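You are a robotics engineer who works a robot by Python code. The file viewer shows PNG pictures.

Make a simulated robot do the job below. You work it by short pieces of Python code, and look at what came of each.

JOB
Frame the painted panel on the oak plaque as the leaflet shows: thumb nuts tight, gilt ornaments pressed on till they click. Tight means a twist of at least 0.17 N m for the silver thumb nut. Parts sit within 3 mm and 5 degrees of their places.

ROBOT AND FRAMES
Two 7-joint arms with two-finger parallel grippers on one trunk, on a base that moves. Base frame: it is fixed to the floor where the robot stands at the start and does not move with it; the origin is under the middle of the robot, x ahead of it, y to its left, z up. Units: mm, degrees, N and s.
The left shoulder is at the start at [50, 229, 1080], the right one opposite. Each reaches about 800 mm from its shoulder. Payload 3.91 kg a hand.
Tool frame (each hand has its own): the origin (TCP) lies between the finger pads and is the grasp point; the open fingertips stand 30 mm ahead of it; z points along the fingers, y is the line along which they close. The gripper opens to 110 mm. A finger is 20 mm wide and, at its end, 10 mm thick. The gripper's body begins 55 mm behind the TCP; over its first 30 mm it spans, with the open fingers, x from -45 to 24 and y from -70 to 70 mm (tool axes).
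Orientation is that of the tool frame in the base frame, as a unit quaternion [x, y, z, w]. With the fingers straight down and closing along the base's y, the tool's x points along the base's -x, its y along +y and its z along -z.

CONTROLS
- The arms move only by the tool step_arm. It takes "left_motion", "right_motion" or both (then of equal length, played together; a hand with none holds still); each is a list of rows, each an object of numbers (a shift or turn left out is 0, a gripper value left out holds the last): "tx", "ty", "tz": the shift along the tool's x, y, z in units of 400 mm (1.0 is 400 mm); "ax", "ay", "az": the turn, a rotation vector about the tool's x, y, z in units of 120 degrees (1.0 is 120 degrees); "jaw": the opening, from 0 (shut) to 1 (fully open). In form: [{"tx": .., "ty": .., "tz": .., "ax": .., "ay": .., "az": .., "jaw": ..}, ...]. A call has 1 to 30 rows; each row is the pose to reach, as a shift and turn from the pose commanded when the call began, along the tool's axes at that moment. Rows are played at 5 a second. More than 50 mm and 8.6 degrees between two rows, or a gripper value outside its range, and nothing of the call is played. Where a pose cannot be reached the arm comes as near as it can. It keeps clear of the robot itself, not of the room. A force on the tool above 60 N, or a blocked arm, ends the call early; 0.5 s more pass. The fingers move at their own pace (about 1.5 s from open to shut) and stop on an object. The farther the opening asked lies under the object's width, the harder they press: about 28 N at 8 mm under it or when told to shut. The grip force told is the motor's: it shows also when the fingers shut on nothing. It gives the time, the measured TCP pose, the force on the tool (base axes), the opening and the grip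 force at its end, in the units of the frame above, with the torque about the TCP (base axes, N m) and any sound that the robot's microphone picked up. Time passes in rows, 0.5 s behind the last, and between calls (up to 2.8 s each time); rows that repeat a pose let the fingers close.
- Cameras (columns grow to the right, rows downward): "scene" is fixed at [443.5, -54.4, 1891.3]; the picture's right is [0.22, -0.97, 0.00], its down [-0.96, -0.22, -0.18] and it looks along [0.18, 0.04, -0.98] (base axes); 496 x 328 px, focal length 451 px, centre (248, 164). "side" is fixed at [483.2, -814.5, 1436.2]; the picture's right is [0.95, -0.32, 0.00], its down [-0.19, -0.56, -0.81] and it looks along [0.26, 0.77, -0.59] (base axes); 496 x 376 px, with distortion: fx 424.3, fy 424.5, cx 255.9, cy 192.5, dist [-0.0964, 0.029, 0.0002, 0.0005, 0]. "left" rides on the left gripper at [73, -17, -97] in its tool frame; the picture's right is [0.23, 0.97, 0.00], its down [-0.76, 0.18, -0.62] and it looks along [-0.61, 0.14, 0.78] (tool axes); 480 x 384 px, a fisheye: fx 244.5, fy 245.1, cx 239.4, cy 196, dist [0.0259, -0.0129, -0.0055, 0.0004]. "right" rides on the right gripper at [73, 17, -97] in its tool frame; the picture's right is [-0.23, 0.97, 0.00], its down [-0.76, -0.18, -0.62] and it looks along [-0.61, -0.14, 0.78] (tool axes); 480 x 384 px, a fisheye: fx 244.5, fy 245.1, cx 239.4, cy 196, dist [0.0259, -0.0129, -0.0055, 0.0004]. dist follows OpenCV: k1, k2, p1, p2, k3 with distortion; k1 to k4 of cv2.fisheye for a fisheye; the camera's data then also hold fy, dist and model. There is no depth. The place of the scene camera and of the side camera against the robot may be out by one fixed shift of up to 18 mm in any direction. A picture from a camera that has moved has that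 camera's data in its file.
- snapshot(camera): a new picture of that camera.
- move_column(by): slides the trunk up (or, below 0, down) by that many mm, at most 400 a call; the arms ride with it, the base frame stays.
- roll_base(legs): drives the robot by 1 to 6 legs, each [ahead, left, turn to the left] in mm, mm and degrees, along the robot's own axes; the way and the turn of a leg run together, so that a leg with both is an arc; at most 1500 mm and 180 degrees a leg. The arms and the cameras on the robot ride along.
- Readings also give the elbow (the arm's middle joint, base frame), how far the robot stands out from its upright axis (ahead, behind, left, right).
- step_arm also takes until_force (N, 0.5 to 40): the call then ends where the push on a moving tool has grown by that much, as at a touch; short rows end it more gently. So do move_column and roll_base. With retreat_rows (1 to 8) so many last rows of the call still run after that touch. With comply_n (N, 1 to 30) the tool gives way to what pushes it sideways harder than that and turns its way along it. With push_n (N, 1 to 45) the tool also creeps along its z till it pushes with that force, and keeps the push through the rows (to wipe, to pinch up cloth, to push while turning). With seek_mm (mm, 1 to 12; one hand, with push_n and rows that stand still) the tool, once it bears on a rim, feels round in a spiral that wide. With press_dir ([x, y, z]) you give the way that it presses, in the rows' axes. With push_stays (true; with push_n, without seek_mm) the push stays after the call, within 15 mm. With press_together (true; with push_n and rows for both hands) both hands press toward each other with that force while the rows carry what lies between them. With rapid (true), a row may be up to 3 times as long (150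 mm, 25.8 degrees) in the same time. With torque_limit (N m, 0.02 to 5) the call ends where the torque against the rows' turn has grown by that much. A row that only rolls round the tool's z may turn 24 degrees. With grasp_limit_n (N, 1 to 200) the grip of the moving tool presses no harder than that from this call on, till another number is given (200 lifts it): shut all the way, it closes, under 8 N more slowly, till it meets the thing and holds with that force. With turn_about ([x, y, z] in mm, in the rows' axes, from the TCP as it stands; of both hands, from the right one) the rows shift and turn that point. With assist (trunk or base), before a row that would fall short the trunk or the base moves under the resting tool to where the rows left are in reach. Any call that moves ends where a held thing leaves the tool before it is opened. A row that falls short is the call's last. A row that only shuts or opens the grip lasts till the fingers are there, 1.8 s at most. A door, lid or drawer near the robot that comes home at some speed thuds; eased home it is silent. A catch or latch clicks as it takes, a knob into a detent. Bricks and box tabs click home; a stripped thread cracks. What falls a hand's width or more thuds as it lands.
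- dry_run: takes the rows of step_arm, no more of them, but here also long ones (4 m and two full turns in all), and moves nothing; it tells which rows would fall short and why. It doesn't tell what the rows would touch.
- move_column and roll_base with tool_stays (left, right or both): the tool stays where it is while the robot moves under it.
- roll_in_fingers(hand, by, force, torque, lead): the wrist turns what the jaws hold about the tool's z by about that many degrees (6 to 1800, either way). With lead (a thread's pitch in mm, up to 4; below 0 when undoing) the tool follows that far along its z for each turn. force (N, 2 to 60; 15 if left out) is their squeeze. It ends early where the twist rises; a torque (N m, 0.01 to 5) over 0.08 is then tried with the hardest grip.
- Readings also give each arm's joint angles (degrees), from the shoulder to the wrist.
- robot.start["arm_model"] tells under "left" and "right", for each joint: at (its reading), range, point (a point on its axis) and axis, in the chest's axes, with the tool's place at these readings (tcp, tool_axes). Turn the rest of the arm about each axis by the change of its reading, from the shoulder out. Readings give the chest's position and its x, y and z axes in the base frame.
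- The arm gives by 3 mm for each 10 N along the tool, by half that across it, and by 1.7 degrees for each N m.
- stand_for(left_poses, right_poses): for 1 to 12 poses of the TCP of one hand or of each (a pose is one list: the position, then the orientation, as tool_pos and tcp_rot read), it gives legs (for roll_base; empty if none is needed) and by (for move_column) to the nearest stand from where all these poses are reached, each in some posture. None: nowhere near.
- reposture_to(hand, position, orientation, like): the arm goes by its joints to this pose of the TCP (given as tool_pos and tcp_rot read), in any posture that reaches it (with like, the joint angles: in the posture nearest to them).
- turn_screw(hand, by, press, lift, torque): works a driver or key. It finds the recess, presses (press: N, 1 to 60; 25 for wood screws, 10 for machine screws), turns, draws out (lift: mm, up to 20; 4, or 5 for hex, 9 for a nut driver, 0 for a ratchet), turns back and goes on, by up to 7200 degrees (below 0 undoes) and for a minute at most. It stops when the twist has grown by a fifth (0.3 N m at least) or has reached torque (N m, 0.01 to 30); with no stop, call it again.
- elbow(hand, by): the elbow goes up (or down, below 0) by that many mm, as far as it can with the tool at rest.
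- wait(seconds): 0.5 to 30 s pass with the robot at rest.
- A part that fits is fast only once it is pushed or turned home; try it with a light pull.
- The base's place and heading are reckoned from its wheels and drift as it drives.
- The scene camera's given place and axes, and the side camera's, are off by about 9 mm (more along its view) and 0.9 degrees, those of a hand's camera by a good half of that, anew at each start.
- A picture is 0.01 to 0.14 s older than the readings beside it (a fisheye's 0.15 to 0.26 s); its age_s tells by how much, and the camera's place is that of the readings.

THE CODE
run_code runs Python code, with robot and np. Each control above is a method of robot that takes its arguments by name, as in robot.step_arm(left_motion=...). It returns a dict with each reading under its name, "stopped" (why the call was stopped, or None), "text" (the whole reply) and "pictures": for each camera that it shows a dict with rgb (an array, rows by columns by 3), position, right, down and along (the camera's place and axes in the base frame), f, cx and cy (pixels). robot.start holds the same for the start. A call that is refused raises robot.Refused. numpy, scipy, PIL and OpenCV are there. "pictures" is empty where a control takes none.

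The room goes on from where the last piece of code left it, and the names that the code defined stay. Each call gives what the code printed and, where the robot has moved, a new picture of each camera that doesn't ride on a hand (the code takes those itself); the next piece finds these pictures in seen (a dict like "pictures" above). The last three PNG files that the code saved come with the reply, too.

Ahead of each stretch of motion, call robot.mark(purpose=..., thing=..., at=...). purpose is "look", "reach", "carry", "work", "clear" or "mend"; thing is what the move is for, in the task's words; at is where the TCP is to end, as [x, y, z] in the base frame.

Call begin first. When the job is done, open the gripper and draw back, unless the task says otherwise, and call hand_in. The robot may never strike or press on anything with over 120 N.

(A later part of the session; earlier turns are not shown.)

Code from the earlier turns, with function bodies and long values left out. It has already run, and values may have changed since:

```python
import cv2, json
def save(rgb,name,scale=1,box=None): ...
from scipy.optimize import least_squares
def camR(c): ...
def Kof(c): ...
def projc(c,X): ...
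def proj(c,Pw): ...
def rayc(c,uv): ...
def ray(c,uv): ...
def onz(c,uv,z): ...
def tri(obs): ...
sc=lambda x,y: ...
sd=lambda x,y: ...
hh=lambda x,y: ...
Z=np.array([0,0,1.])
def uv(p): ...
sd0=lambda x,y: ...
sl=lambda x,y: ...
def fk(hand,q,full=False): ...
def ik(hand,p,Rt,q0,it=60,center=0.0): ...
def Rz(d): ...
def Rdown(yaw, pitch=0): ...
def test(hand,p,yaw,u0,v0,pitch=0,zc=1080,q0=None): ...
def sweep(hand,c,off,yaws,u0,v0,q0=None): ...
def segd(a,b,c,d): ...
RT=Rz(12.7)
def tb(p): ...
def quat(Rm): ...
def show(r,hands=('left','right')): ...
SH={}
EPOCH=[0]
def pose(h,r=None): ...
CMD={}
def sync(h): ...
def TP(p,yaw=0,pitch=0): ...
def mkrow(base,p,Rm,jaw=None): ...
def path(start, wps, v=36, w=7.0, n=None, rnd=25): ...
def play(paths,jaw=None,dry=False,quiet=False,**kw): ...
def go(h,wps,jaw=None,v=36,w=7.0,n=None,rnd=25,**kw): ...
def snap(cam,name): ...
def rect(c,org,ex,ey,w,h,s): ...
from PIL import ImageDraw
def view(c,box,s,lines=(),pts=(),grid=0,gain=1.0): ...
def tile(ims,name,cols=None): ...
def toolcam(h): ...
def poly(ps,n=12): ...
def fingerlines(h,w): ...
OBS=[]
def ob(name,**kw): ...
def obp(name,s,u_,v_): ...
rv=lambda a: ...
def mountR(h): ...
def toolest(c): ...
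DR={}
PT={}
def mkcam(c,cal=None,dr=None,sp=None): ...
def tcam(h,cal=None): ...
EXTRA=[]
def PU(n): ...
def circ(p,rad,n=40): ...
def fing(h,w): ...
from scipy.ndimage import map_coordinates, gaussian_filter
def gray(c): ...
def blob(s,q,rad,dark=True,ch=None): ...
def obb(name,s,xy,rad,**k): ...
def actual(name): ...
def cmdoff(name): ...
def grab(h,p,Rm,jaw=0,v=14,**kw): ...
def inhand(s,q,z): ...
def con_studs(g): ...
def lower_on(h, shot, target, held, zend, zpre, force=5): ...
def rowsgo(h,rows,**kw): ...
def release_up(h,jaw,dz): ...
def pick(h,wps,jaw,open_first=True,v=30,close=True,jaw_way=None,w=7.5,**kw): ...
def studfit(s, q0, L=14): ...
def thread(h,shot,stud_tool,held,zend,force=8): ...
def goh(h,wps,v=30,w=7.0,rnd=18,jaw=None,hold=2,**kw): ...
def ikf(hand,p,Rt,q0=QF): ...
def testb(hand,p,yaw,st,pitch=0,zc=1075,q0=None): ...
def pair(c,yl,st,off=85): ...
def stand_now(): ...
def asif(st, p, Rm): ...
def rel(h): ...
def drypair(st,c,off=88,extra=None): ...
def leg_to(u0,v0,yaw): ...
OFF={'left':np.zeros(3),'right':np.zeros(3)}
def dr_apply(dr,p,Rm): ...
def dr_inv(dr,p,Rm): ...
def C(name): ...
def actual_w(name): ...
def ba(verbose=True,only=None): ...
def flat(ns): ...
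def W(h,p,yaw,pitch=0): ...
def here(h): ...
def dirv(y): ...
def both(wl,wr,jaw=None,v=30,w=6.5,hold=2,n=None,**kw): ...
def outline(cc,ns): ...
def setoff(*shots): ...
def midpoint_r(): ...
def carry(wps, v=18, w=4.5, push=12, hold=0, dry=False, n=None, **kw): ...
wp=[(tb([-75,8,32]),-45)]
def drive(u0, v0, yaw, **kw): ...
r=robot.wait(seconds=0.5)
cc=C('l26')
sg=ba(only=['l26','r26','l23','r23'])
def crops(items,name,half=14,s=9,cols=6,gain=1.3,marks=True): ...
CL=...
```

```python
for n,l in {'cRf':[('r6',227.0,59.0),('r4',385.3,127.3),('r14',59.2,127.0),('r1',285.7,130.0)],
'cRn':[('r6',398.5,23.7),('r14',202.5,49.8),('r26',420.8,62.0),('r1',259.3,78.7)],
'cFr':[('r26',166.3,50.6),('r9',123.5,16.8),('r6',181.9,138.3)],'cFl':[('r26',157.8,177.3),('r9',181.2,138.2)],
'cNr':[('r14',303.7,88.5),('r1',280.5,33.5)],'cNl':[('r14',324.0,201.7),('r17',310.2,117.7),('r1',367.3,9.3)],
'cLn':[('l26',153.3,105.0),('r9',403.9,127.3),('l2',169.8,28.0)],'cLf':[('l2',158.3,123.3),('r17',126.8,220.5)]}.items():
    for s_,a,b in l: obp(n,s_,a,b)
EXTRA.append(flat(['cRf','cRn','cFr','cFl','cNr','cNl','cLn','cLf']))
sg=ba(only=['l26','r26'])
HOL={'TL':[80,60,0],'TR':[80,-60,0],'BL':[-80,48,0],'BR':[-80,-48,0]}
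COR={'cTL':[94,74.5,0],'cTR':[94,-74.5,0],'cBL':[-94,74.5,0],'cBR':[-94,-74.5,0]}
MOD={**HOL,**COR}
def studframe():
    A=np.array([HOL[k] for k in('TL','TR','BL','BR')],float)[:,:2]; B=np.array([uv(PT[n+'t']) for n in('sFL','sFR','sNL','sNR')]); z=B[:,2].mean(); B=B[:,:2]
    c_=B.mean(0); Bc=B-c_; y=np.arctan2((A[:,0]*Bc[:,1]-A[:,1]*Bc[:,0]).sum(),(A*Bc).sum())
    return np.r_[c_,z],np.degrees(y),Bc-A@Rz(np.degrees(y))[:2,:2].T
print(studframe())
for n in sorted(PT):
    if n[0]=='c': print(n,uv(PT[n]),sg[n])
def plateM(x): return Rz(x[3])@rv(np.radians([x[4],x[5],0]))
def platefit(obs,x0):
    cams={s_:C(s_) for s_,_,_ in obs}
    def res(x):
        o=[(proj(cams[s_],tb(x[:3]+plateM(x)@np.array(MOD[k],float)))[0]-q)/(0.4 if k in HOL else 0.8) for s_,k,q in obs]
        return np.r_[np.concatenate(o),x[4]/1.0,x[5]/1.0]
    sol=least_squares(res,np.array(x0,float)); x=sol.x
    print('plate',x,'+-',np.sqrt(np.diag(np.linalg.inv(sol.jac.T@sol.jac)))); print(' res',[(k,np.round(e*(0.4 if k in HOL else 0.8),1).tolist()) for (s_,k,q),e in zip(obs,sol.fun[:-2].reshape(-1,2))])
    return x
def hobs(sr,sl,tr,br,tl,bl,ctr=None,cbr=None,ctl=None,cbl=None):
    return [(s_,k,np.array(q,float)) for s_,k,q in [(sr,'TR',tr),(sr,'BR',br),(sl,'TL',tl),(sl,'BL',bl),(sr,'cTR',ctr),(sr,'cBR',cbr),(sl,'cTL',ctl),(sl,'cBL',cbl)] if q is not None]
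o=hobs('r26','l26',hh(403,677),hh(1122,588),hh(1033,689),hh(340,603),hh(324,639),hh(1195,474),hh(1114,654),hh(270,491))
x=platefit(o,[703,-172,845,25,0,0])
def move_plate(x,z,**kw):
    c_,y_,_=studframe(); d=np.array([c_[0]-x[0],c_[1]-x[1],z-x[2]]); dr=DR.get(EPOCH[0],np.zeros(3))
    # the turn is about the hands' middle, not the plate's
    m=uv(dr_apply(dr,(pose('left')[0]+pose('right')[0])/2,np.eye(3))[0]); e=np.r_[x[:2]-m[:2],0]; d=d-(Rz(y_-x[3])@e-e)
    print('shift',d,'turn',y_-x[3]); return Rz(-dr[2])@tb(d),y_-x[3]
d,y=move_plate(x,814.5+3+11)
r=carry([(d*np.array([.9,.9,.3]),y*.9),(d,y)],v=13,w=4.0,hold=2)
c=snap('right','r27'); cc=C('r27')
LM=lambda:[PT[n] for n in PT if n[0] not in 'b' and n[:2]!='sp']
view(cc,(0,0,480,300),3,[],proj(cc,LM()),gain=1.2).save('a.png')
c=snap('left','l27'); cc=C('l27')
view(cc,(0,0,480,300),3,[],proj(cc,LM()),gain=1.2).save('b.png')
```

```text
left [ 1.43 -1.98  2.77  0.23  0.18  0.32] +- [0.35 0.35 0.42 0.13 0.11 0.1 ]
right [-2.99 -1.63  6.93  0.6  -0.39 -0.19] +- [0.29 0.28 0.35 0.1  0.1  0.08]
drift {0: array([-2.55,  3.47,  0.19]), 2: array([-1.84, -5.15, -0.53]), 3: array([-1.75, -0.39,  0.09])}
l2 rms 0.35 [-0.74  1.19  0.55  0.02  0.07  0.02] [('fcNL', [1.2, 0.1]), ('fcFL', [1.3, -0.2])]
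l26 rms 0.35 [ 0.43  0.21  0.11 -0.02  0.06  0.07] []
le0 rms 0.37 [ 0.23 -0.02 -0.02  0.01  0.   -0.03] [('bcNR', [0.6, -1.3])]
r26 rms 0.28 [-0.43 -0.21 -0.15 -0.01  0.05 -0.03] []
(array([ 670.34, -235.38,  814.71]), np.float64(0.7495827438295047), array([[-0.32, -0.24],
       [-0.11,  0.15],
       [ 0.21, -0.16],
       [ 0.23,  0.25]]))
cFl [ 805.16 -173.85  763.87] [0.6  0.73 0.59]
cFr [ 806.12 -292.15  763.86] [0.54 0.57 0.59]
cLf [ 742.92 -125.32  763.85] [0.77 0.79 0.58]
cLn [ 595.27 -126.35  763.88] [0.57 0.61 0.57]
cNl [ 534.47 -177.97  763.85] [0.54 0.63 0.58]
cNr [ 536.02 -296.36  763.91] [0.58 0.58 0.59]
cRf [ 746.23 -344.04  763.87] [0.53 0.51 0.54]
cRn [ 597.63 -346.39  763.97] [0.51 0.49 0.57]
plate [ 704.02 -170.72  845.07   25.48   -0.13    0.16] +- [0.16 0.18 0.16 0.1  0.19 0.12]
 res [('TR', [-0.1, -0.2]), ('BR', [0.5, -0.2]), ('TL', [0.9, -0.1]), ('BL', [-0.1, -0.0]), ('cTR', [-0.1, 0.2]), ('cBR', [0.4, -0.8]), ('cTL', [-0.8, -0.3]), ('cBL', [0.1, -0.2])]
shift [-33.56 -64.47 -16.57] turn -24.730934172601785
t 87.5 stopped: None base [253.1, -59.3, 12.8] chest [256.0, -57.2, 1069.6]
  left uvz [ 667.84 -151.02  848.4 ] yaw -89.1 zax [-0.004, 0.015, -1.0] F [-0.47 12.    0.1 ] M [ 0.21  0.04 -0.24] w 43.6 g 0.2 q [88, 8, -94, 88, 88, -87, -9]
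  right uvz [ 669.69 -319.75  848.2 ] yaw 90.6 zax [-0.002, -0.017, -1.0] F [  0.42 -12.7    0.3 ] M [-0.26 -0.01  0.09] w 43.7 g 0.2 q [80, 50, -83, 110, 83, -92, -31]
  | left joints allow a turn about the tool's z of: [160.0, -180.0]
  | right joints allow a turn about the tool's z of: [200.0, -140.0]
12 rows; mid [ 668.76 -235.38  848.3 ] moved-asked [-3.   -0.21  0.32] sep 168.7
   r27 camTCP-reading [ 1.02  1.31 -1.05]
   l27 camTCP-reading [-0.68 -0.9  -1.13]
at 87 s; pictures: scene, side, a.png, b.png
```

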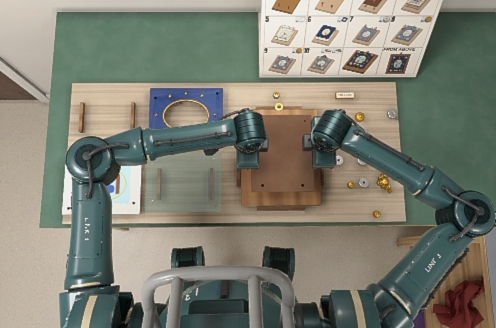

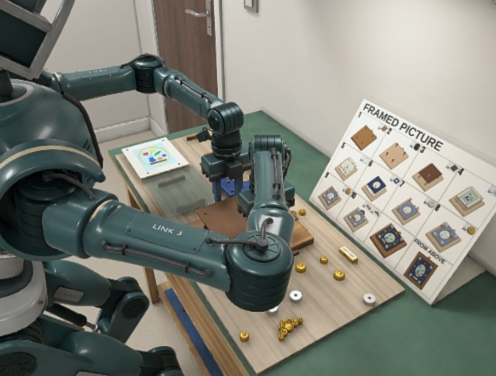

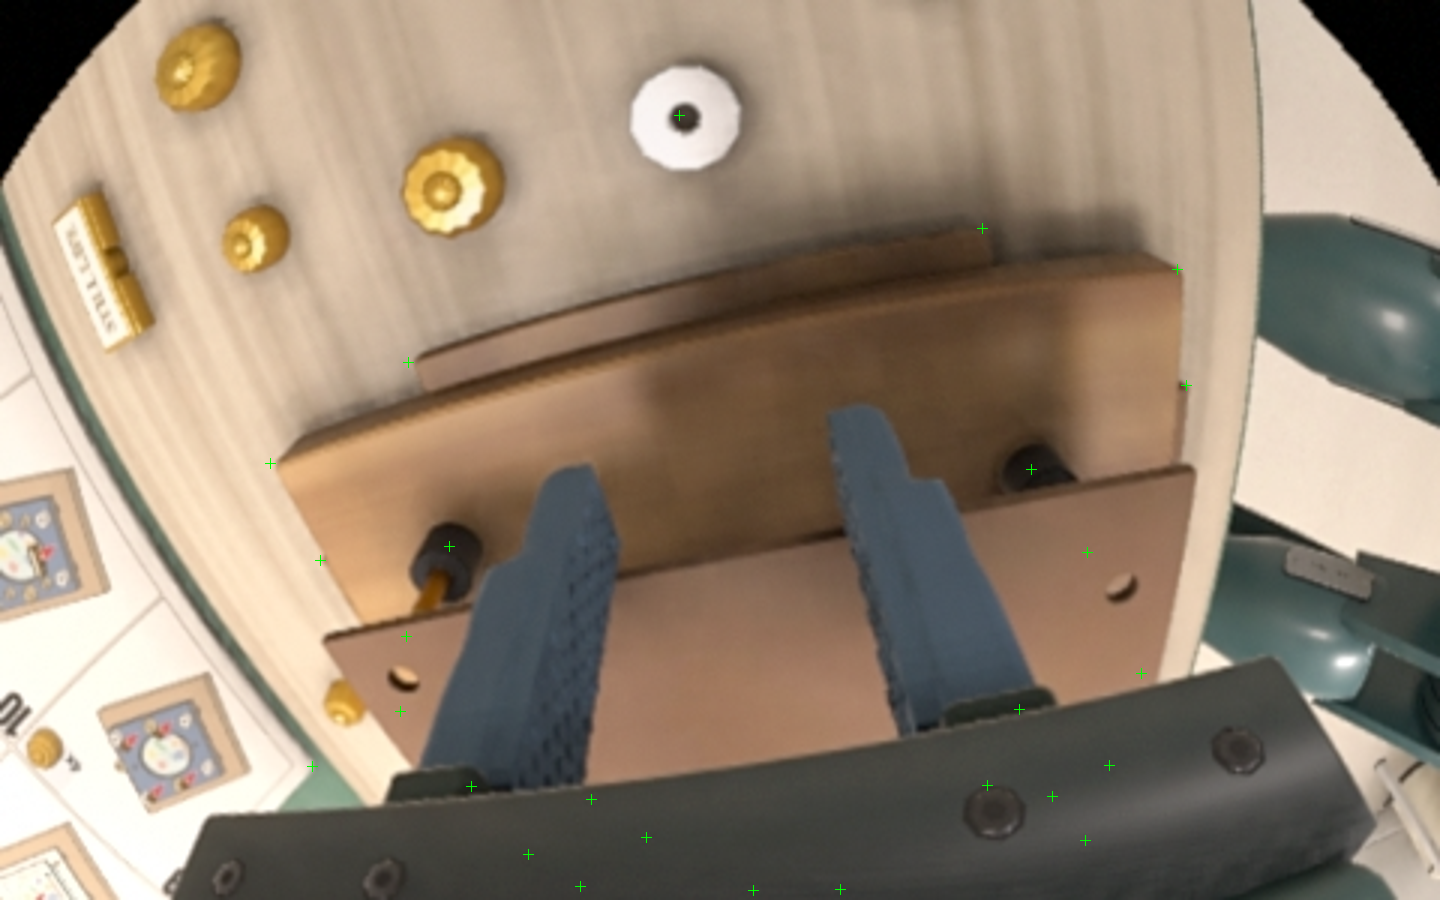

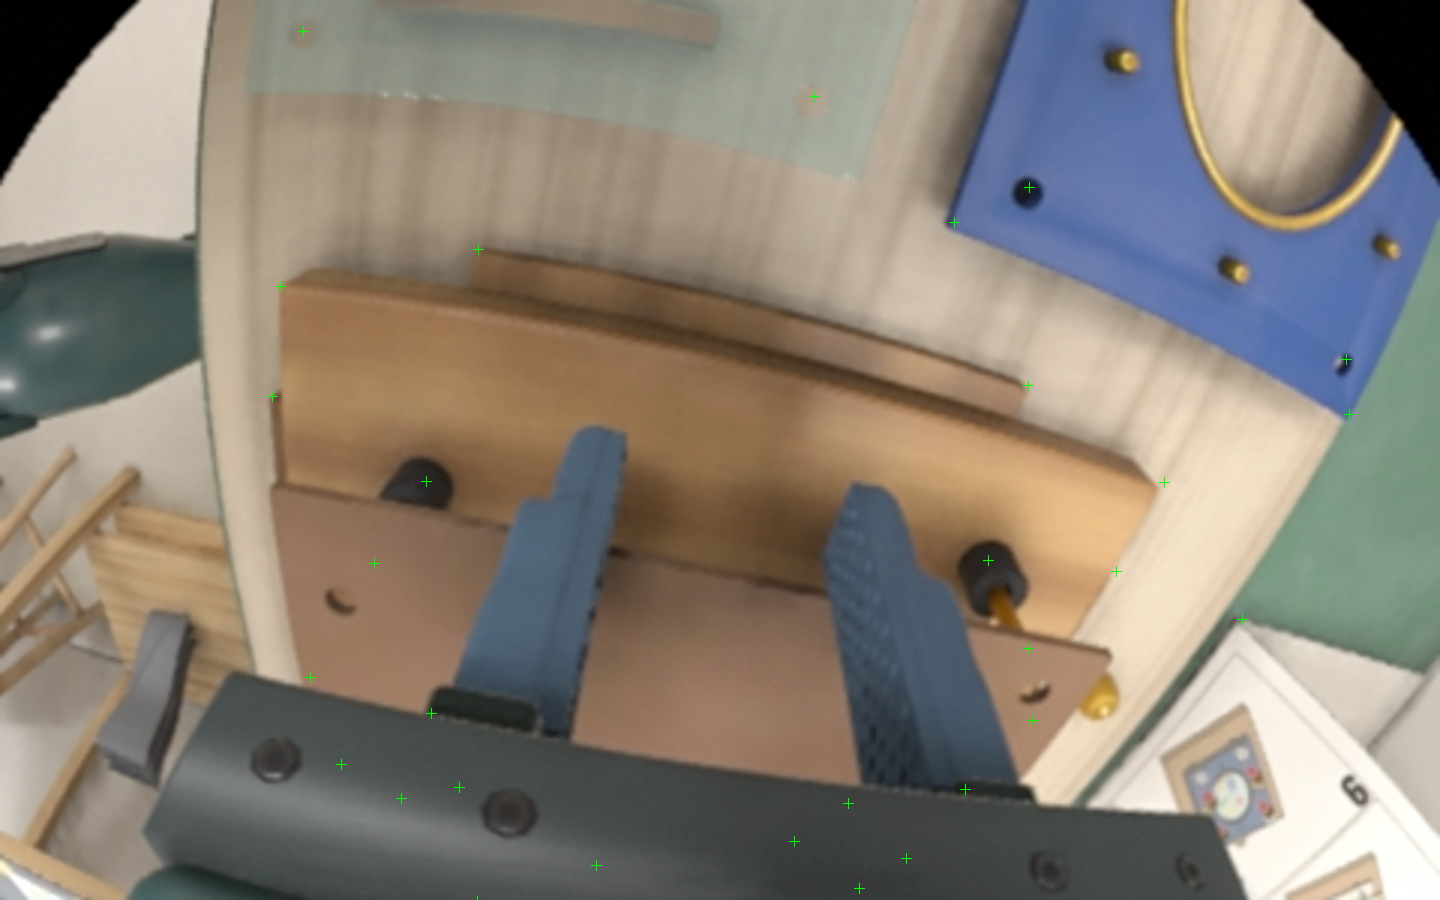

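```python
it=[('r27',hh(414,361),'cRf'),('r27',hh(987,231),'cRn'),('r27',hh(684,118),'nB'),('r27',hh(403,678),'TR'),('r27',hh(1121,588),'BR'),('r27',hh(437,585),'sFR'),
('l27',hh(477,250),'cLn'),('l27',hh(1027,387),'cLf'),('l27',hh(1028,192),'fNR'),('l27',hh(1034,689),'TL'),('l27',hh(340,601),'BL'),('l27',hh(1002,600),'sFL'),
('l27',hh(813,101),'gFR'),('l27',hh(303,34),'gNR'),('l27',hh(1343,364),'fFR'),('l27',hh(273,488),'cBL'),('l27',hh(1113,655),'cTL'),('r27',hh(1195,473),'cBR')]
crops(it,'a.png',half=11,s=12)
```

```text
at 87 s; pictures: a.png
```

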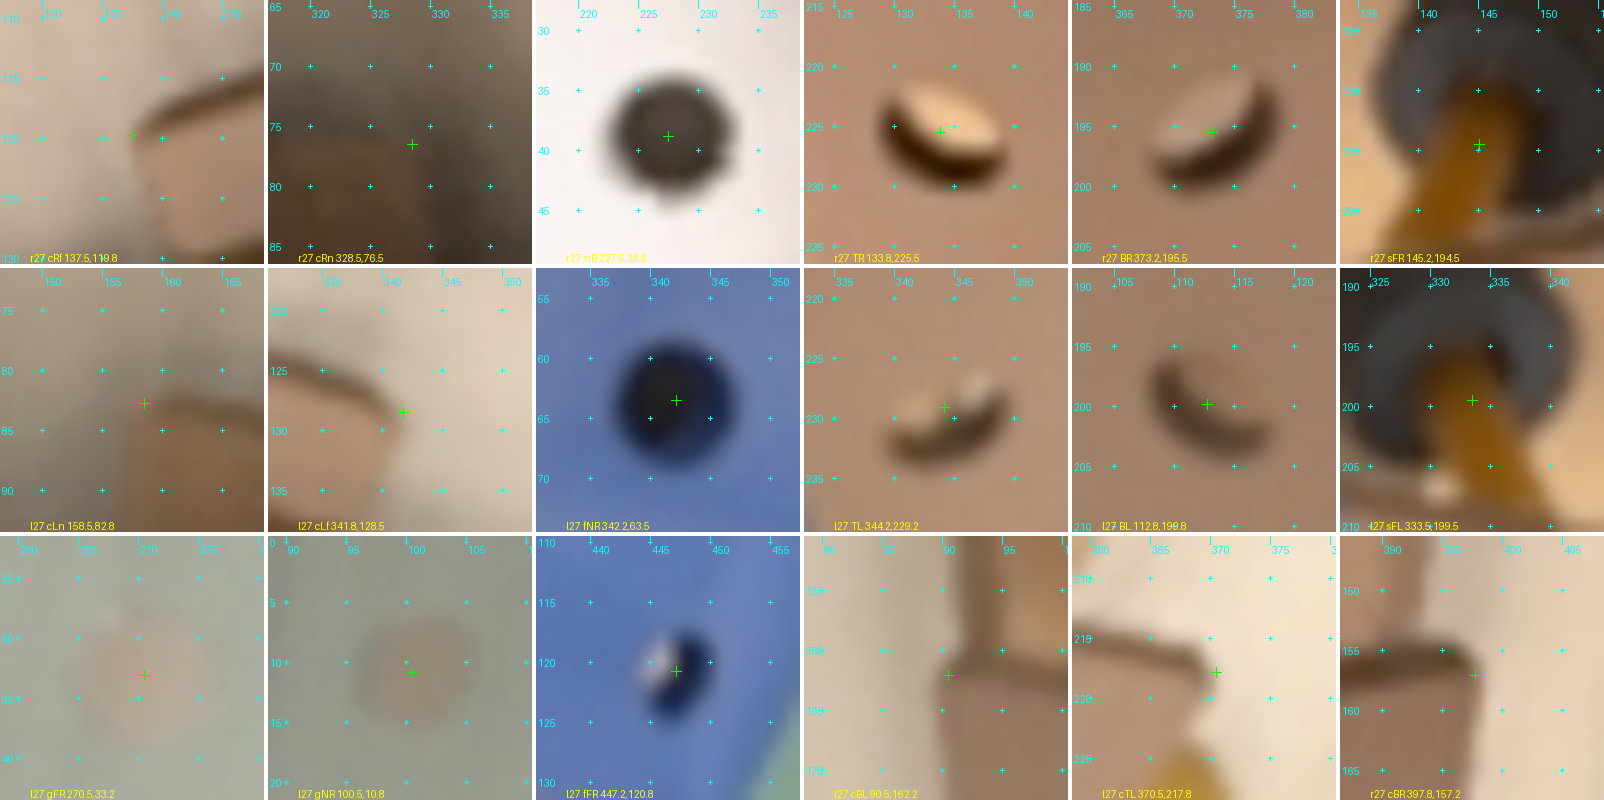

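```python
for n,s_,a,b in [('cRf','r27',137.5,120.5),('cRn','r27',328.8,76.6),('nB','r27',227.7,38.9),('sFRm','r27',145.9,192.2),('cLn','l27',157.5,83.8),('cLf','l27',341.8,129.2),('fNR','l27',342.1,63.9),('sFLm','l27',333.3,198.3),('gFR','l27',270.4,33.3),('gNR','l27',100.6,11.2),('fFR','l27',447.2,121.2)]: obp(n,s_,a,b)
PT['sFRm']=PT['sFRb']+14*Z; PT['sFLm']=PT['sFLb']+14*Z
EXTRA.append(lambda g:np.r_[(g('sFRm')-g('sFRb')-14*Z)/0.15,(g('sFLm')-g('sFLb')-14*Z)/0.15])
sg=ba(only=['l27','r27'])
print(studframe()[:2])
HB=[(134.0,225.7),(373.2,195.8),(344.3,229.6),(113.0,200.0),hh(324,639),(398.3,157.0),(370.8,218.0),(89.5,162.3)]
x=platefit(hobs('r27','l27',*HB),[670,-235,828,0,0,0])
for s_,k,q in hobs('r27','l27',*HB)[:4]:
    n={'TR':'sFRt','BR':'sNRt','TL':'sFLt','BL':'sNLt'}[k]; print(k,uv(onz(C(s_),q,x[2])-PT[n]))
d,y=move_plate(x,814.5+3+2)
```

```text
left [ 1.38 -1.99  2.7   0.18  0.18  0.32] +- [0.34 0.34 0.4  0.12 0.11 0.09]
right [-2.98 -1.62  6.8   0.58 -0.38 -0.2 ] +- [0.29 0.28 0.35 0.1  0.1  0.08]
drift {0: array([-2.14,  3.41,  0.2 ]), 2: array([-1.87, -5.51, -0.54]), 3: array([-1.41, -0.51,  0.15])}
l2 rms 0.35 [-0.57  1.01  0.57  0.01  0.04  0.02] [('fcNL', [1.2, 0.1]), ('fcFL', [1.3, -0.2])]
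l27 rms 0.25 [-0.19  0.78 -0.42  0.05 -0.    0.05] []
le0 rms 0.37 [ 0.25 -0.08  0.04 -0.   -0.01 -0.03] [('bcNR', [0.5, -1.3])]
r27 rms 0.15 [ 0.66 -0.42  0.1  -0.01 -0.04 -0.  ] []
(array([ 670.31, -235.54,  814.95]), np.float64(0.7335188456999359))
plate [ 667.95 -235.12  828.54    0.96    0.31   -0.19] +- [0.16 0.18 0.16 0.1  0.19 0.12]
 res [('TR', [-0.5, -0.4]), ('BR', [0.9, -0.3]), ('TL', [1.0, -0.3]), ('BL', [-0.2, -0.2]), ('cTR', [-0.3, 0.4]), ('cBR', [-0.2, -0.4]), ('cTL', [0.0, -0.4]), ('cBL', [0.0, -0.0])]
TR [-2.14  0.86 13.55]
BR [-1.45 -0.53 13.58]
TL [-2.43  0.09 13.6 ]
BL [-2.59  0.17 13.64]
shift [ 2.35 -0.41 -9.04] turn -0.22864370374214416
at 87 s; pictures: none, as the robot has not moved
```

```python
r=carry([(d,y)],v=5,hold=2)
c=snap('right','r28'); c=snap('left','l28')
def track(s0,s1,q,half=9,search=14,guess=None):
    # find the patch round q of shot s0 again in shot s1
    a=gaussian_filter(gray(SH[s0]),.6).astype(np.float32); b=gaussian_filter(gray(SH[s1]),.6).astype(np.float32)
    g=np.array(q if guess is None else guess,float)
    T=cv2.getRectSubPix(a,(2*half+1,2*half+1),(float(q[0]),float(q[1]))); I=cv2.getRectSubPix(b,(2*(half+search)+1,)*2,(float(g[0]),float(g[1])))
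    M=cv2.matchTemplate(I,T,cv2.TM_CCOEFF_NORMED); j,i=np.unravel_index(M.argmax(),M.shape)
    j=min(max(j,1),M.shape[0]-2); i=min(max(i,1),M.shape[1]-2)
    A=np.array([[1,u_,v_,u_*u_,u_*v_,v_*v_] for v_ in(-1,0,1) for u_ in(-1,0,1)],float); k=np.linalg.lstsq(A,M[j-1:j+2,i-1:i+2].ravel(),rcond=None)[0]
    dxy=np.linalg.solve([[2*k[3],k[4]],[k[4],2*k[5]]],-k[1:3])
    return g+np.array([i,j])-search+np.clip(dxy,-1,1),M.max()
def retrack(s0,s1,names,half=7,thr=0.85):
    out=[]
    for n in names:
        q=[o[2] for o in OBS if o[0]==n and o[1]==s0]
        if not q: continue
        q1,sc_=track(s0,s1,q[-1],half,6,proj(C(s1),PT[n])[0])
        if sc_>thr: OBS[:]=[o for o in OBS if o[:2]!=(n,s1)]; obp(n,s1,*q1); out.append((s1,q1,n))
        else: print('lost',n,s1,round(float(sc_),2))
    return out
it=retrack('r27','r28',['cRf','cRn','nB'])+retrack('l27','l28',['cLn','cLf','fNR','gFR','gNR','fFR'])
it+=[('r28',HB[0],'TR'),('r28',HB[1],'BR'),('l28',HB[2],'TL'),('l28',HB[3],'BL'),('r28',proj(C('r28'),PT['sFRm'])[0],'sFRm'),('l28',proj(C('l28'),PT['sFLm'])[0],'sFLm')]
crops(it,'a.png',half=11,s=12)
sg=ba(only=['l28','r28'])
x=platefit(hobs('r28','l28',*HB),[670,-235,820,0,0,0]); d,y=move_plate(x,795)
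```

```text
t 89.0 stopped: None base [253.1, -59.3, 12.8] chest [256.0, -57.2, 1069.6]
  left uvz [ 671.01 -151.94  837.5 ] yaw -89.4 zax [-0.001, 0.017, -1.0] F [-2.19 11.67 -0.7 ] M [ 0.2  -0.   -0.14] w 43.7 g 0.4 q [87, 7, -94, 86, 88, -86, -10]
  right uvz [ 673.11 -320.01  840.6 ] yaw 90.5 zax [-0.001, -0.014, -1.0] F [  0.79 -11.97  -0.7 ] M [-0.22 -0.03 -0.01] w 43.7 g 0.1 q [79, 50, -84, 109, 82, -91, -32]
  | left joints allow a turn about the tool's z of: [160.0, -180.0]
  | right joints allow a turn about the tool's z of: [200.0, -140.0]
6 rows; mid [ 672.06 -235.97  839.05] moved-asked [ 0.95 -0.18 -0.21] sep 168.1
   r28 camTCP-reading [ 0.23  1.06 -3.24]
   l28 camTCP-reading [-0.42  0.4   1.55]
left [ 1.4  -2.01  2.78  0.21  0.18  0.34] +- [0.34 0.33 0.39 0.12 0.11 0.09]
right [-2.96 -1.6   6.74  0.58 -0.37 -0.22] +- [0.29 0.28 0.34 0.1  0.09 0.07]
drift {0: array([-2.08,  3.44,  0.19]), 2: array([-1.88, -5.58, -0.56]), 3: array([-1.64, -0.39,  0.11])}
l2 rms 0.35 [-0.57  0.97  0.63  0.01  0.05 -0.01] [('fcNL', [1.2, 0.1]), ('fcFL', [1.3, -0.2])]
l26 rms 0.45 [ 0.5  -0.07  0.24 -0.03  0.04  0.02] [('cLn', [-1.3, -0.4])]
l28 rms 0.15 [-0.54  0.06 -0.52 -0.01  0.02  0.05] []
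le0 rms 0.37 [ 0.23 -0.1   0.02 -0.   -0.   -0.05] [('bcNR', [0.5, -1.3])]
r28 rms 0.92 [-0.14  0.04  0.06 -0.    0.02 -0.12] [('cRn', [-0.2, 2.1])]
plate [ 670.32 -235.31  819.59    0.58   -0.21   -0.18] +- [0.16 0.18 0.16 0.1  0.19 0.12]
 res [('TR', [-0.6, -0.6]), ('BR', [1.5, -0.8]), ('TL', [1.8, -0.5]), ('BL', [-0.3, -0.2]), ('cTR', [-0.6, 0.4]), ('cBR', [0.6, -0.7]), ('cTL', [0.7, -0.8]), ('cBL', [0.1, -0.4])]
shift [ -0.02  -0.28 -24.59] turn 0.13790764162786773
at 89 s; pictures: scene, side, a.png
```

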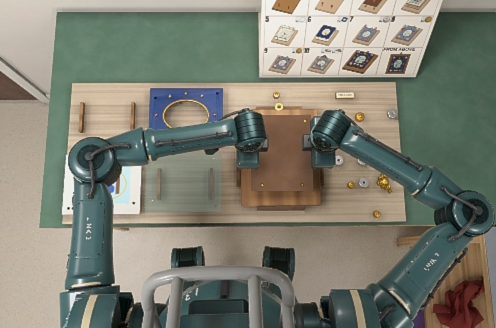

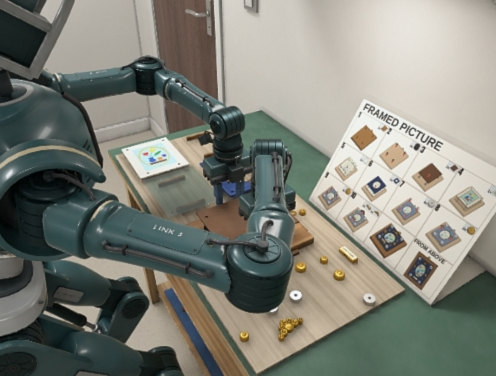

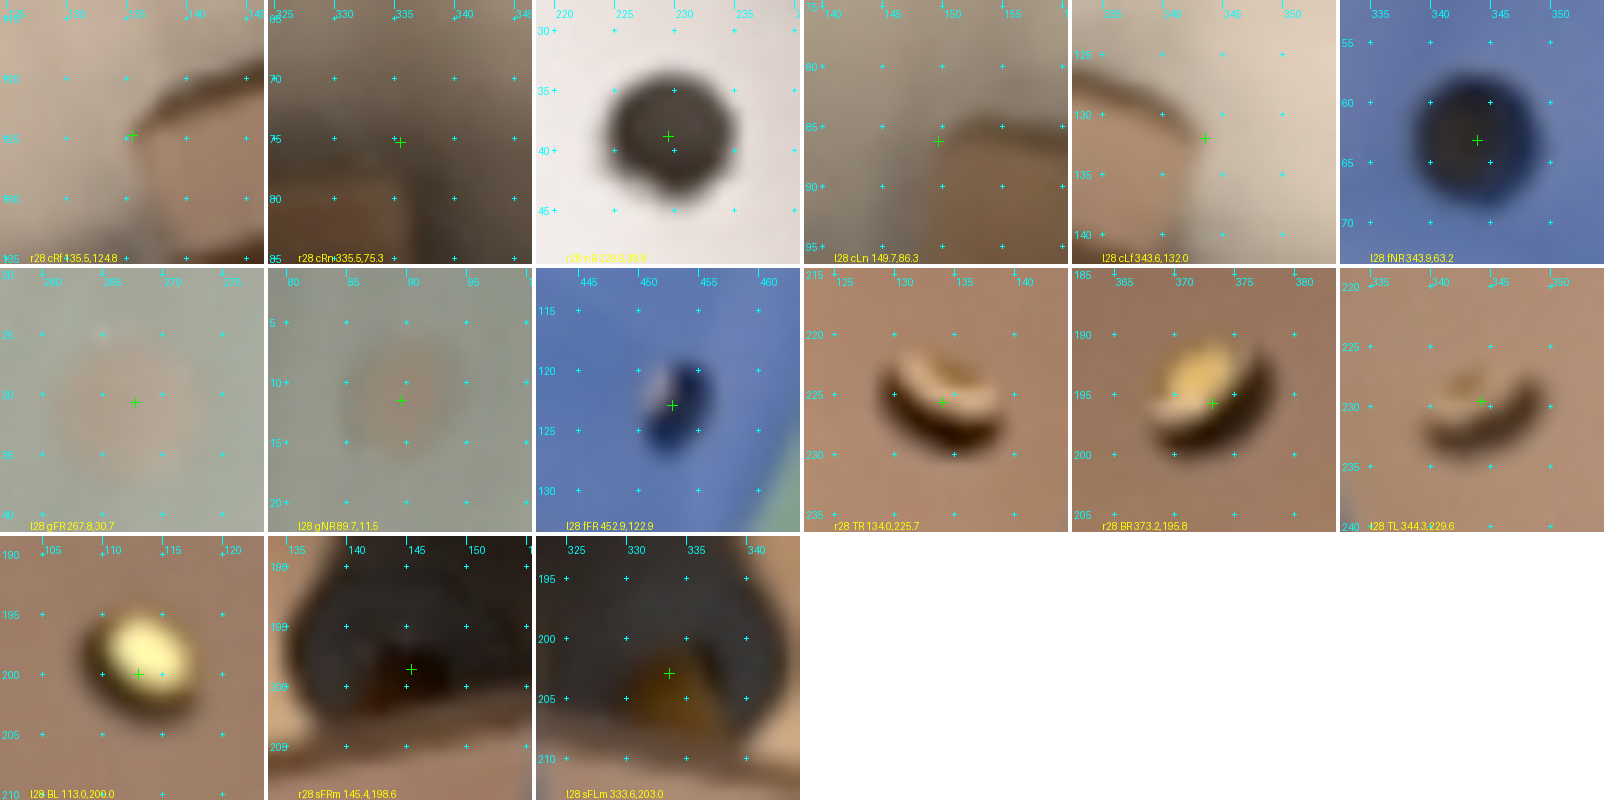

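```python
def fz(r): return r['left_force'][2]+r['right_force'][2]
d[2]=-8
r=carry([(d,y)],v=4,hold=1)
if fz(r)<3:
    r=carry([([0,0,-17.5],0)],v=6,hold=2)
c=snap('right','r29'); c=snap('left','l29')
tile([view(SH[s],(80,110,420,260),4,gain=1.2) for s in('r29','l29')],'a.png',cols=1)
```

```text
t 90.2 stopped: None base [253.1, -59.3, 12.8] chest [256.0, -57.2, 1069.6]
  left uvz [ 669.98 -151.09  829.4 ] yaw -89.4 zax [0.001, 0.018, -1.0] F [-0.83 12.69 -0.9 ] M [ 0.24  0.09 -0.11] w 43.7 g 0.1 q [87, 7, -95, 86, 87, -86, -10]
  right uvz [ 672.07 -320.08  831.7 ] yaw 90.5 zax [0.001, -0.017, -1.0] F [  1.68 -11.65   0.  ] M [-0.18 -0.04  0.03] w 43.7 g 0.3 q [78, 50, -84, 109, 81, -90, -32]
  | left joints allow a turn about the tool's z of: [160.0, -180.0]
  | right joints allow a turn about the tool's z of: [200.0, -140.0]
5 rows; mid [ 671.02 -235.59  830.55] moved-asked [-1.02  0.66 -0.5 ] sep 169.0
t 91.9 stopped: None base [253.1, -59.3, 12.8] chest [255.9, -57.2, 1069.7]
  left uvz [ 670.02 -149.97  813.  ] yaw -89.3 zax [-0.002, 0.019, -1.0] F [-0.54 11.71  0.1 ] M [ 0.2   0.08 -0.16] w 43.7 g 0.5 q [85, 7, -96, 86, 85, -84, -10]
  right uvz [ 672.59 -320.51  814.8 ] yaw 90.5 zax [-0.006, -0.018, -1.0] F [  1.19 -12.47   0.7 ] M [-0.26  0.08  0.03] w 43.7 g 0.3 q [76, 49, -85, 108, 80, -89, -32]
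  | left joints allow a turn about the tool's z of: [160.0, -180.0]
  | right joints allow a turn about the tool's z of: [200.0, -140.0]
7 rows; mid [ 671.31 -235.24  813.9 ] moved-asked [0.28 0.35 0.85] sep 170.6
   r29 camTCP-reading [ 0.1   1.23 -1.79]
   l29 camTCP-reading [ 0.35 -2.68  0.61]
at 92 s; pictures: scene, side, a.png
```

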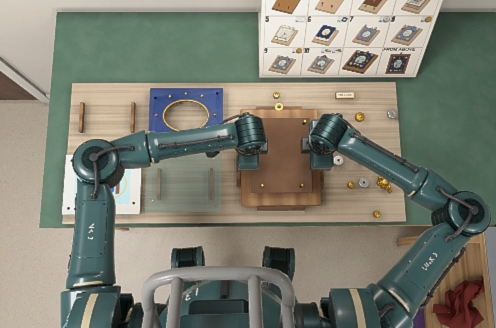

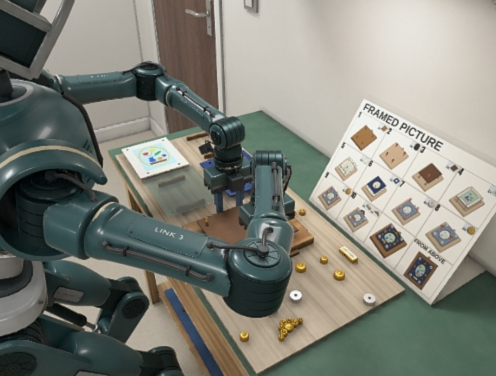

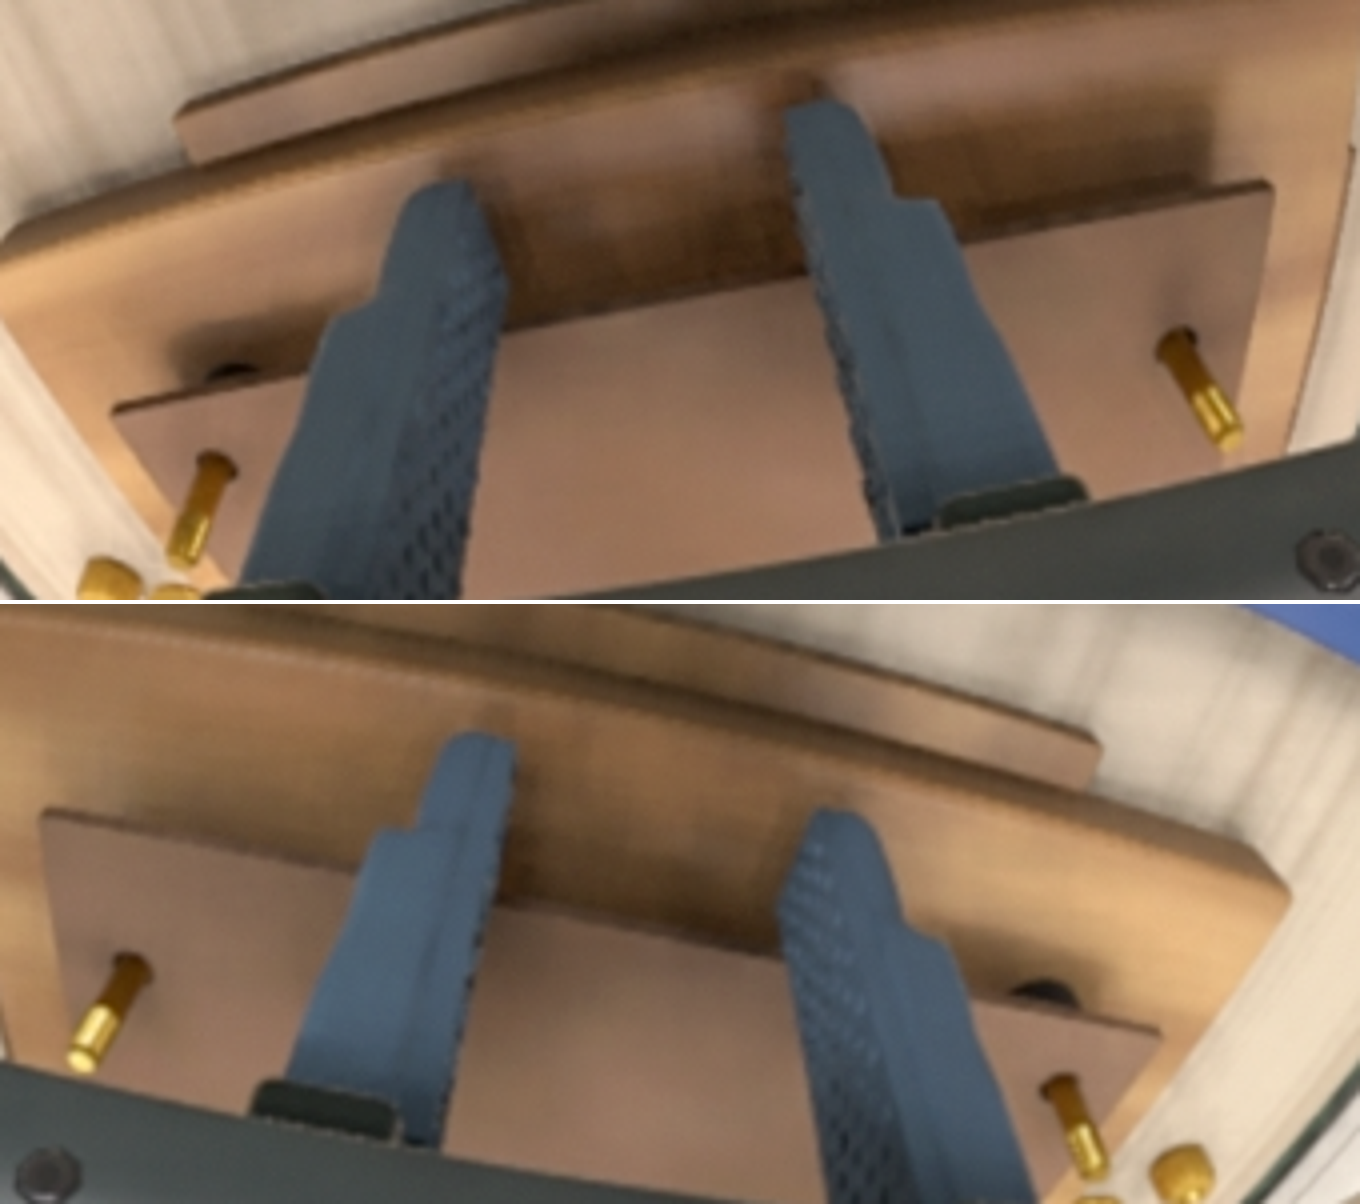

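```python
def unclasp(dz,out=10):
    wps={}
    for h in('left','right'):
        p,Rm=CMD[h]; o=Rm[:,0].copy(); o[2]=0
        wps[h]=path(CMD[h],[(p+o*out,Rm)],n=3)+path((p+o*out,Rm),[(p+o*(out+2)+dz*Z,Rm)],v=24)
    return play(wps)
robot.mark(purpose='clear',thing='brown backing board',at=(CMD['right'][0]+58*Z).tolist())
r=unclasp(58)
for h in('left','right'): CMD[h]=(pose(h)[0],CMD[h][1])
c=snap('right','r30'); c=snap('left','l30')
tile([view(SH[s],(0,40,480,270),3,gain=1.2) for s in('r30','l30')],'a.png',cols=1)
cP=uv(np.mean([PT[n] for n in ['pcNL','pcNR','pcFL','pcFR']],0)); print(cP); cP[2]=0; yP=0.7
robot.mark(purpose='reach',thing='painted panel',at=tb(cP+85*dirv(yP)+[0,0,798]).tolist())
r=drive(200,15,17)
```

```text
t 94.0 stopped: None base [253.1, -59.3, 12.8] chest [255.9, -57.1, 1069.6]
  left uvz [ 670.5  -142.39  871.8 ] yaw -89.2 zax [0.003, 0.003, -1.0] F [0.  0.  0.2] M [-0.01  0.03  0.02] w 43.2 g 0.0 q [90, 9, -91, 89, 89, -89, -10]
  right uvz [ 671.65 -327.88  872.5 ] yaw 90.8 zax [-0.002, -0.001, -1.0] F [0.06 0.7  0.  ] M [ 0.03 -0.01 -0.01] w 43.6 g 0.1 q [81, 51, -80, 110, 86, -94, -33]
  | left joints allow a turn about the tool's z of: [160.0, -180.0]
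  | right joints allow a turn about the tool's z of: [200.0, -140.0]
  meas-cmd left [ 0.66 -4.42  0.8 ] [ 0.18 -0.14 -0.08]
  meas-cmd right [-1.08  4.63 -0.3 ] [-0.09  0.07  0.12]
   r30 camTCP-reading [-0.76  1.71  0.88]
   l30 camTCP-reading [-0.44 -1.05  0.67]
[597.41 206.06 774.86]
leg [-15.6, 131.9, 16.68]
t 95.9 stopped: None base [197.4, 57.6, 30.0] chest [194.2, 58.5, 1071.0]
  left uvz [623.71 114.38 872.2 ] yaw -72.0 zax [0.001, 0.001, -1.0] F [ 0.29 -0.99 -0.2 ] M [ 0.02 -0.01  0.01] w 43.2 g 0.0 q [90, 9, -91, 89, 89, -89, -10]
  right uvz [680.88 -62.21 873.1 ] yaw 108.0 zax [-0.003, -0.0, -1.0] F [ 0.23 -0.36 -0.6 ] M [ 0.01  0.01 -0.02] w 43.6 g 0.0 q [81, 51, -80, 109, 86, -94, -33]
stand [202.31  14.37  17.4 ]
at 96 s; pictures: scene, side, a.png
```

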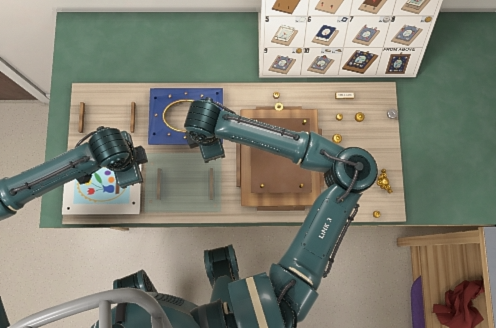

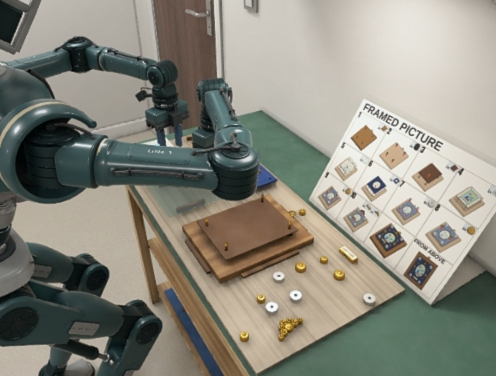

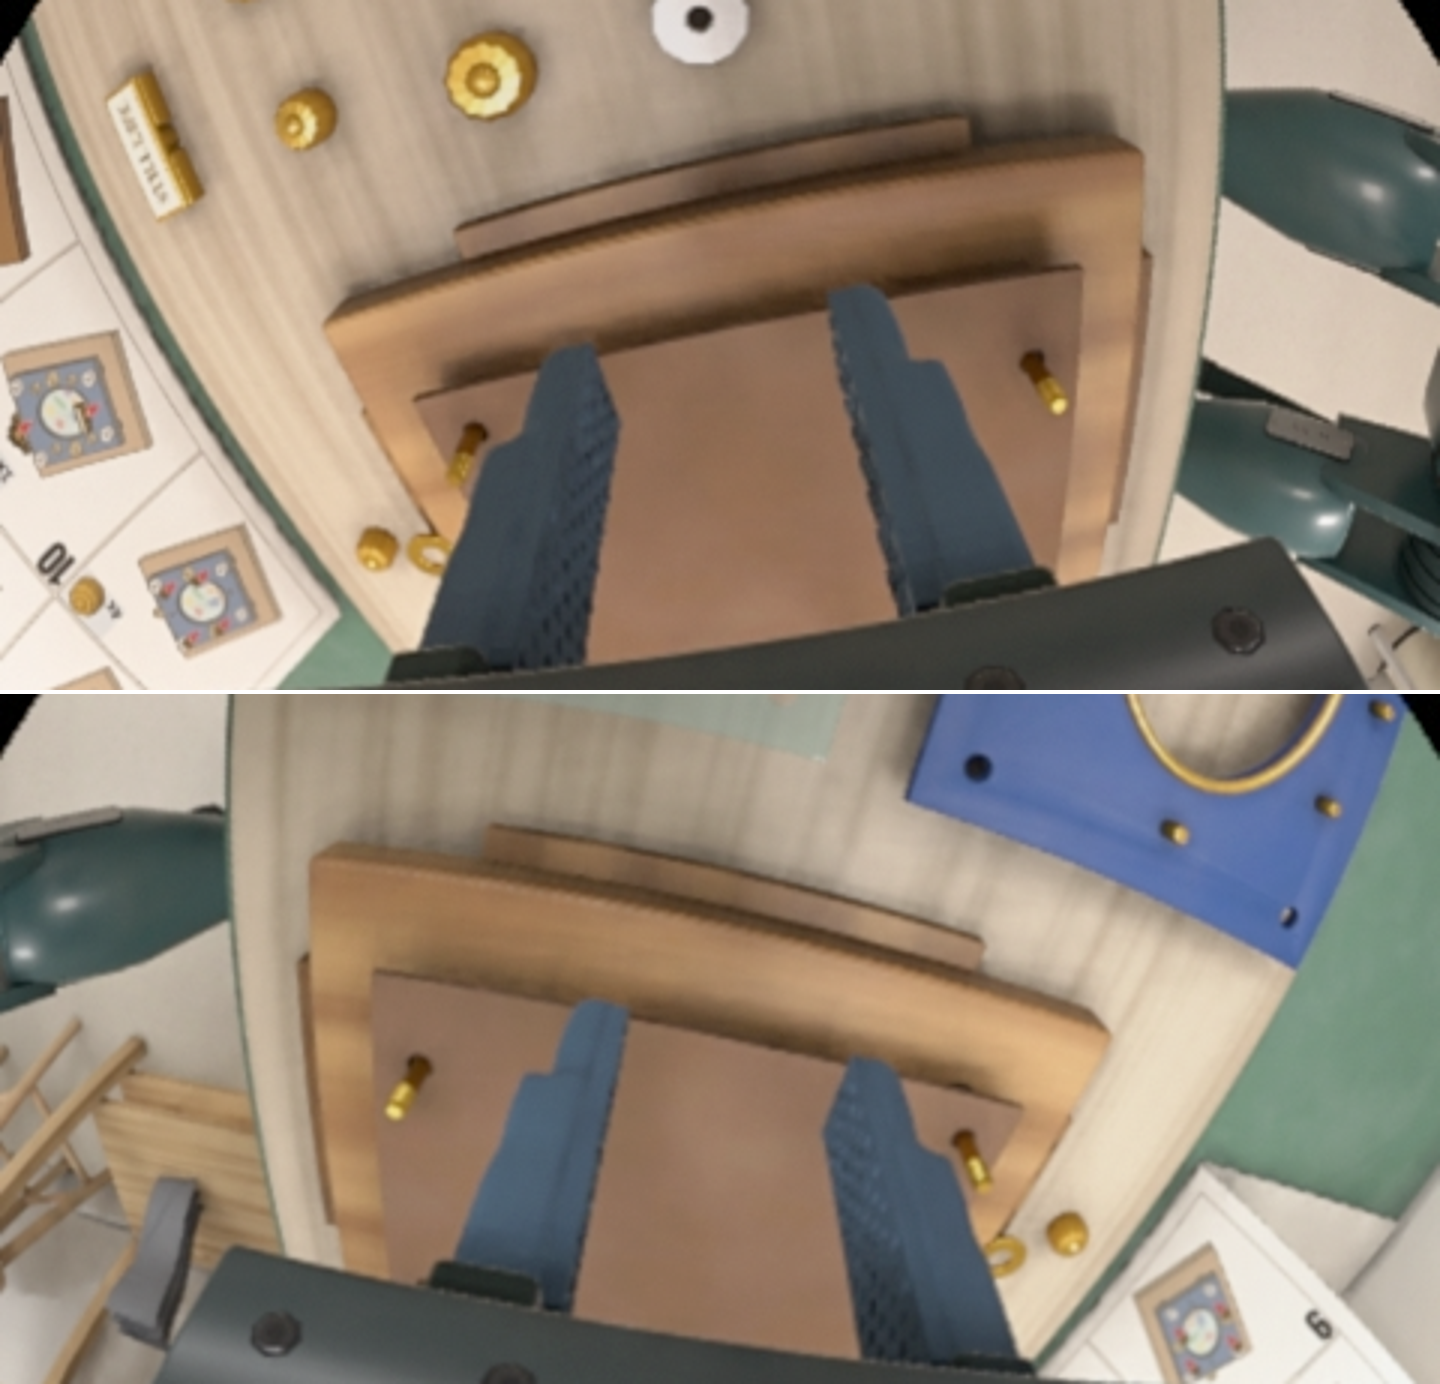

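```python
def yawof(Rm):
    M=RT.T@Rm; return np.degrees(np.arctan2(-M[1,0],-M[0,0]))
def pairgo(c1,y1,off1,z1,v=30,w=6.5,hold=2,dry=False,zmid=None,**kw):
    dr=DR.get(EPOCH[0],np.zeros(3))
    a,b=here('left'),here('right'); c0=(a+b)/2; y0=yawof(CMD['left'][1])+dr[2]; off0=np.linalg.norm((a-b)[:2])/2
    y0+=360*round((y1-y0)/360) if abs(y1-y0)>200 else 0
    c1=np.array([c1[0],c1[1],z1]); Lt=max(np.linalg.norm(c1-c0)+np.radians(abs(y1-y0))*off0,abs(y1-y0)*v/w); n=int(np.ceil(Lt/v*1.25))+1
    tt=np.linspace(0,1,201); vel=np.minimum(1,np.minimum(tt,1-tt)/0.2+0.12); cs=np.r_[0,np.cumsum((vel[1:]+vel[:-1])/2)]; cs/=cs[-1]
    e0={'left':a-(c0-off0*dirv(y0)),'right':b-(c0+off0*dirv(y0))}; pl=[];pr=[]
    for k in range(1,n+1):
        s=np.interp(k/n,tt,cs); c_=c0+(c1-c0)*s; c_[2]=c0[2]+(z1-c0[2])*s**2.5; y=y0+(y1-y0)*s; o=off0+(off1-off0)*s
        pl.append(W('left',c_-o*dirv(y)+e0['left']*(1-s),y)); pr.append(W('right',c_+o*dirv(y)+e0['right']*(1-s),y+180))
    return play({'left':pl+[pl[-1]]*hold,'right':pr+[pr[-1]]*hold},dry=dry,**kw)
pairgo(cP,yP,89,820,dry=True)
r=pairgo(cP,yP,89,820)
c=snap('right','r31'); cc=C('r31')
LM=lambda:[PT[n] for n in PT if n[0] not in 'b' and n[:2]!='sp']
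view(cc,(0,0,480,300),3,[outline(cc,['pcNL','pcNR','pcFR','pcFL'])],proj(cc,LM()),gain=1.2).save('a.png')
c=snap('left','l31'); cc=C('l31')
view(cc,(0,0,480,300),3,[outline(cc,['pcNL','pcNR','pcFR','pcFL'])],proj(cc,LM()),gain=1.2).save('b.png')
```

```text
every row is in reach
t 99.3 stopped: None base [197.2, 57.9, 30.0] chest [194.8, 59.0, 1074.1]
  left uvz [512.44 204.24 819.6 ] yaw 0.5 zax [0.003, 0.006, -1.0] F [ 0.89  0.31 -0.3 ] M [ 0.05 -0.01 -0.02] w 43.2 g 0.1 q [82, 34, -94, 120, 80, -86, 70]
  right uvz [690.7  209.68 819.1 ] yaw -179.4 zax [-0.001, -0.006, -1.0] F [ 0.17 -0.14 -0.5 ] M [ 0.02 -0.02  0.03] w 43.6 g 0.0 q [80, 0, -86, 60, 79, -89, -104]
  | left joints allow a turn about the tool's z of: [240.0, -100.0]
  | right joints allow a turn about the tool's z of: [280.0, -60.0]
  meas-cmd left [ 1.5  -0.85 -0.4 ] [ 0.35 -0.07 -0.08]
  meas-cmd right [ 1.77  2.76 -0.9 ] [-0.34 -0.04  0.04]
   r31 camTCP-reading [ 0.14 -1.73 -0.95]
   l31 camTCP-reading [ 0.72 -0.02  1.09]
at 99 s; pictures: scene, side, a.png, b.png
```

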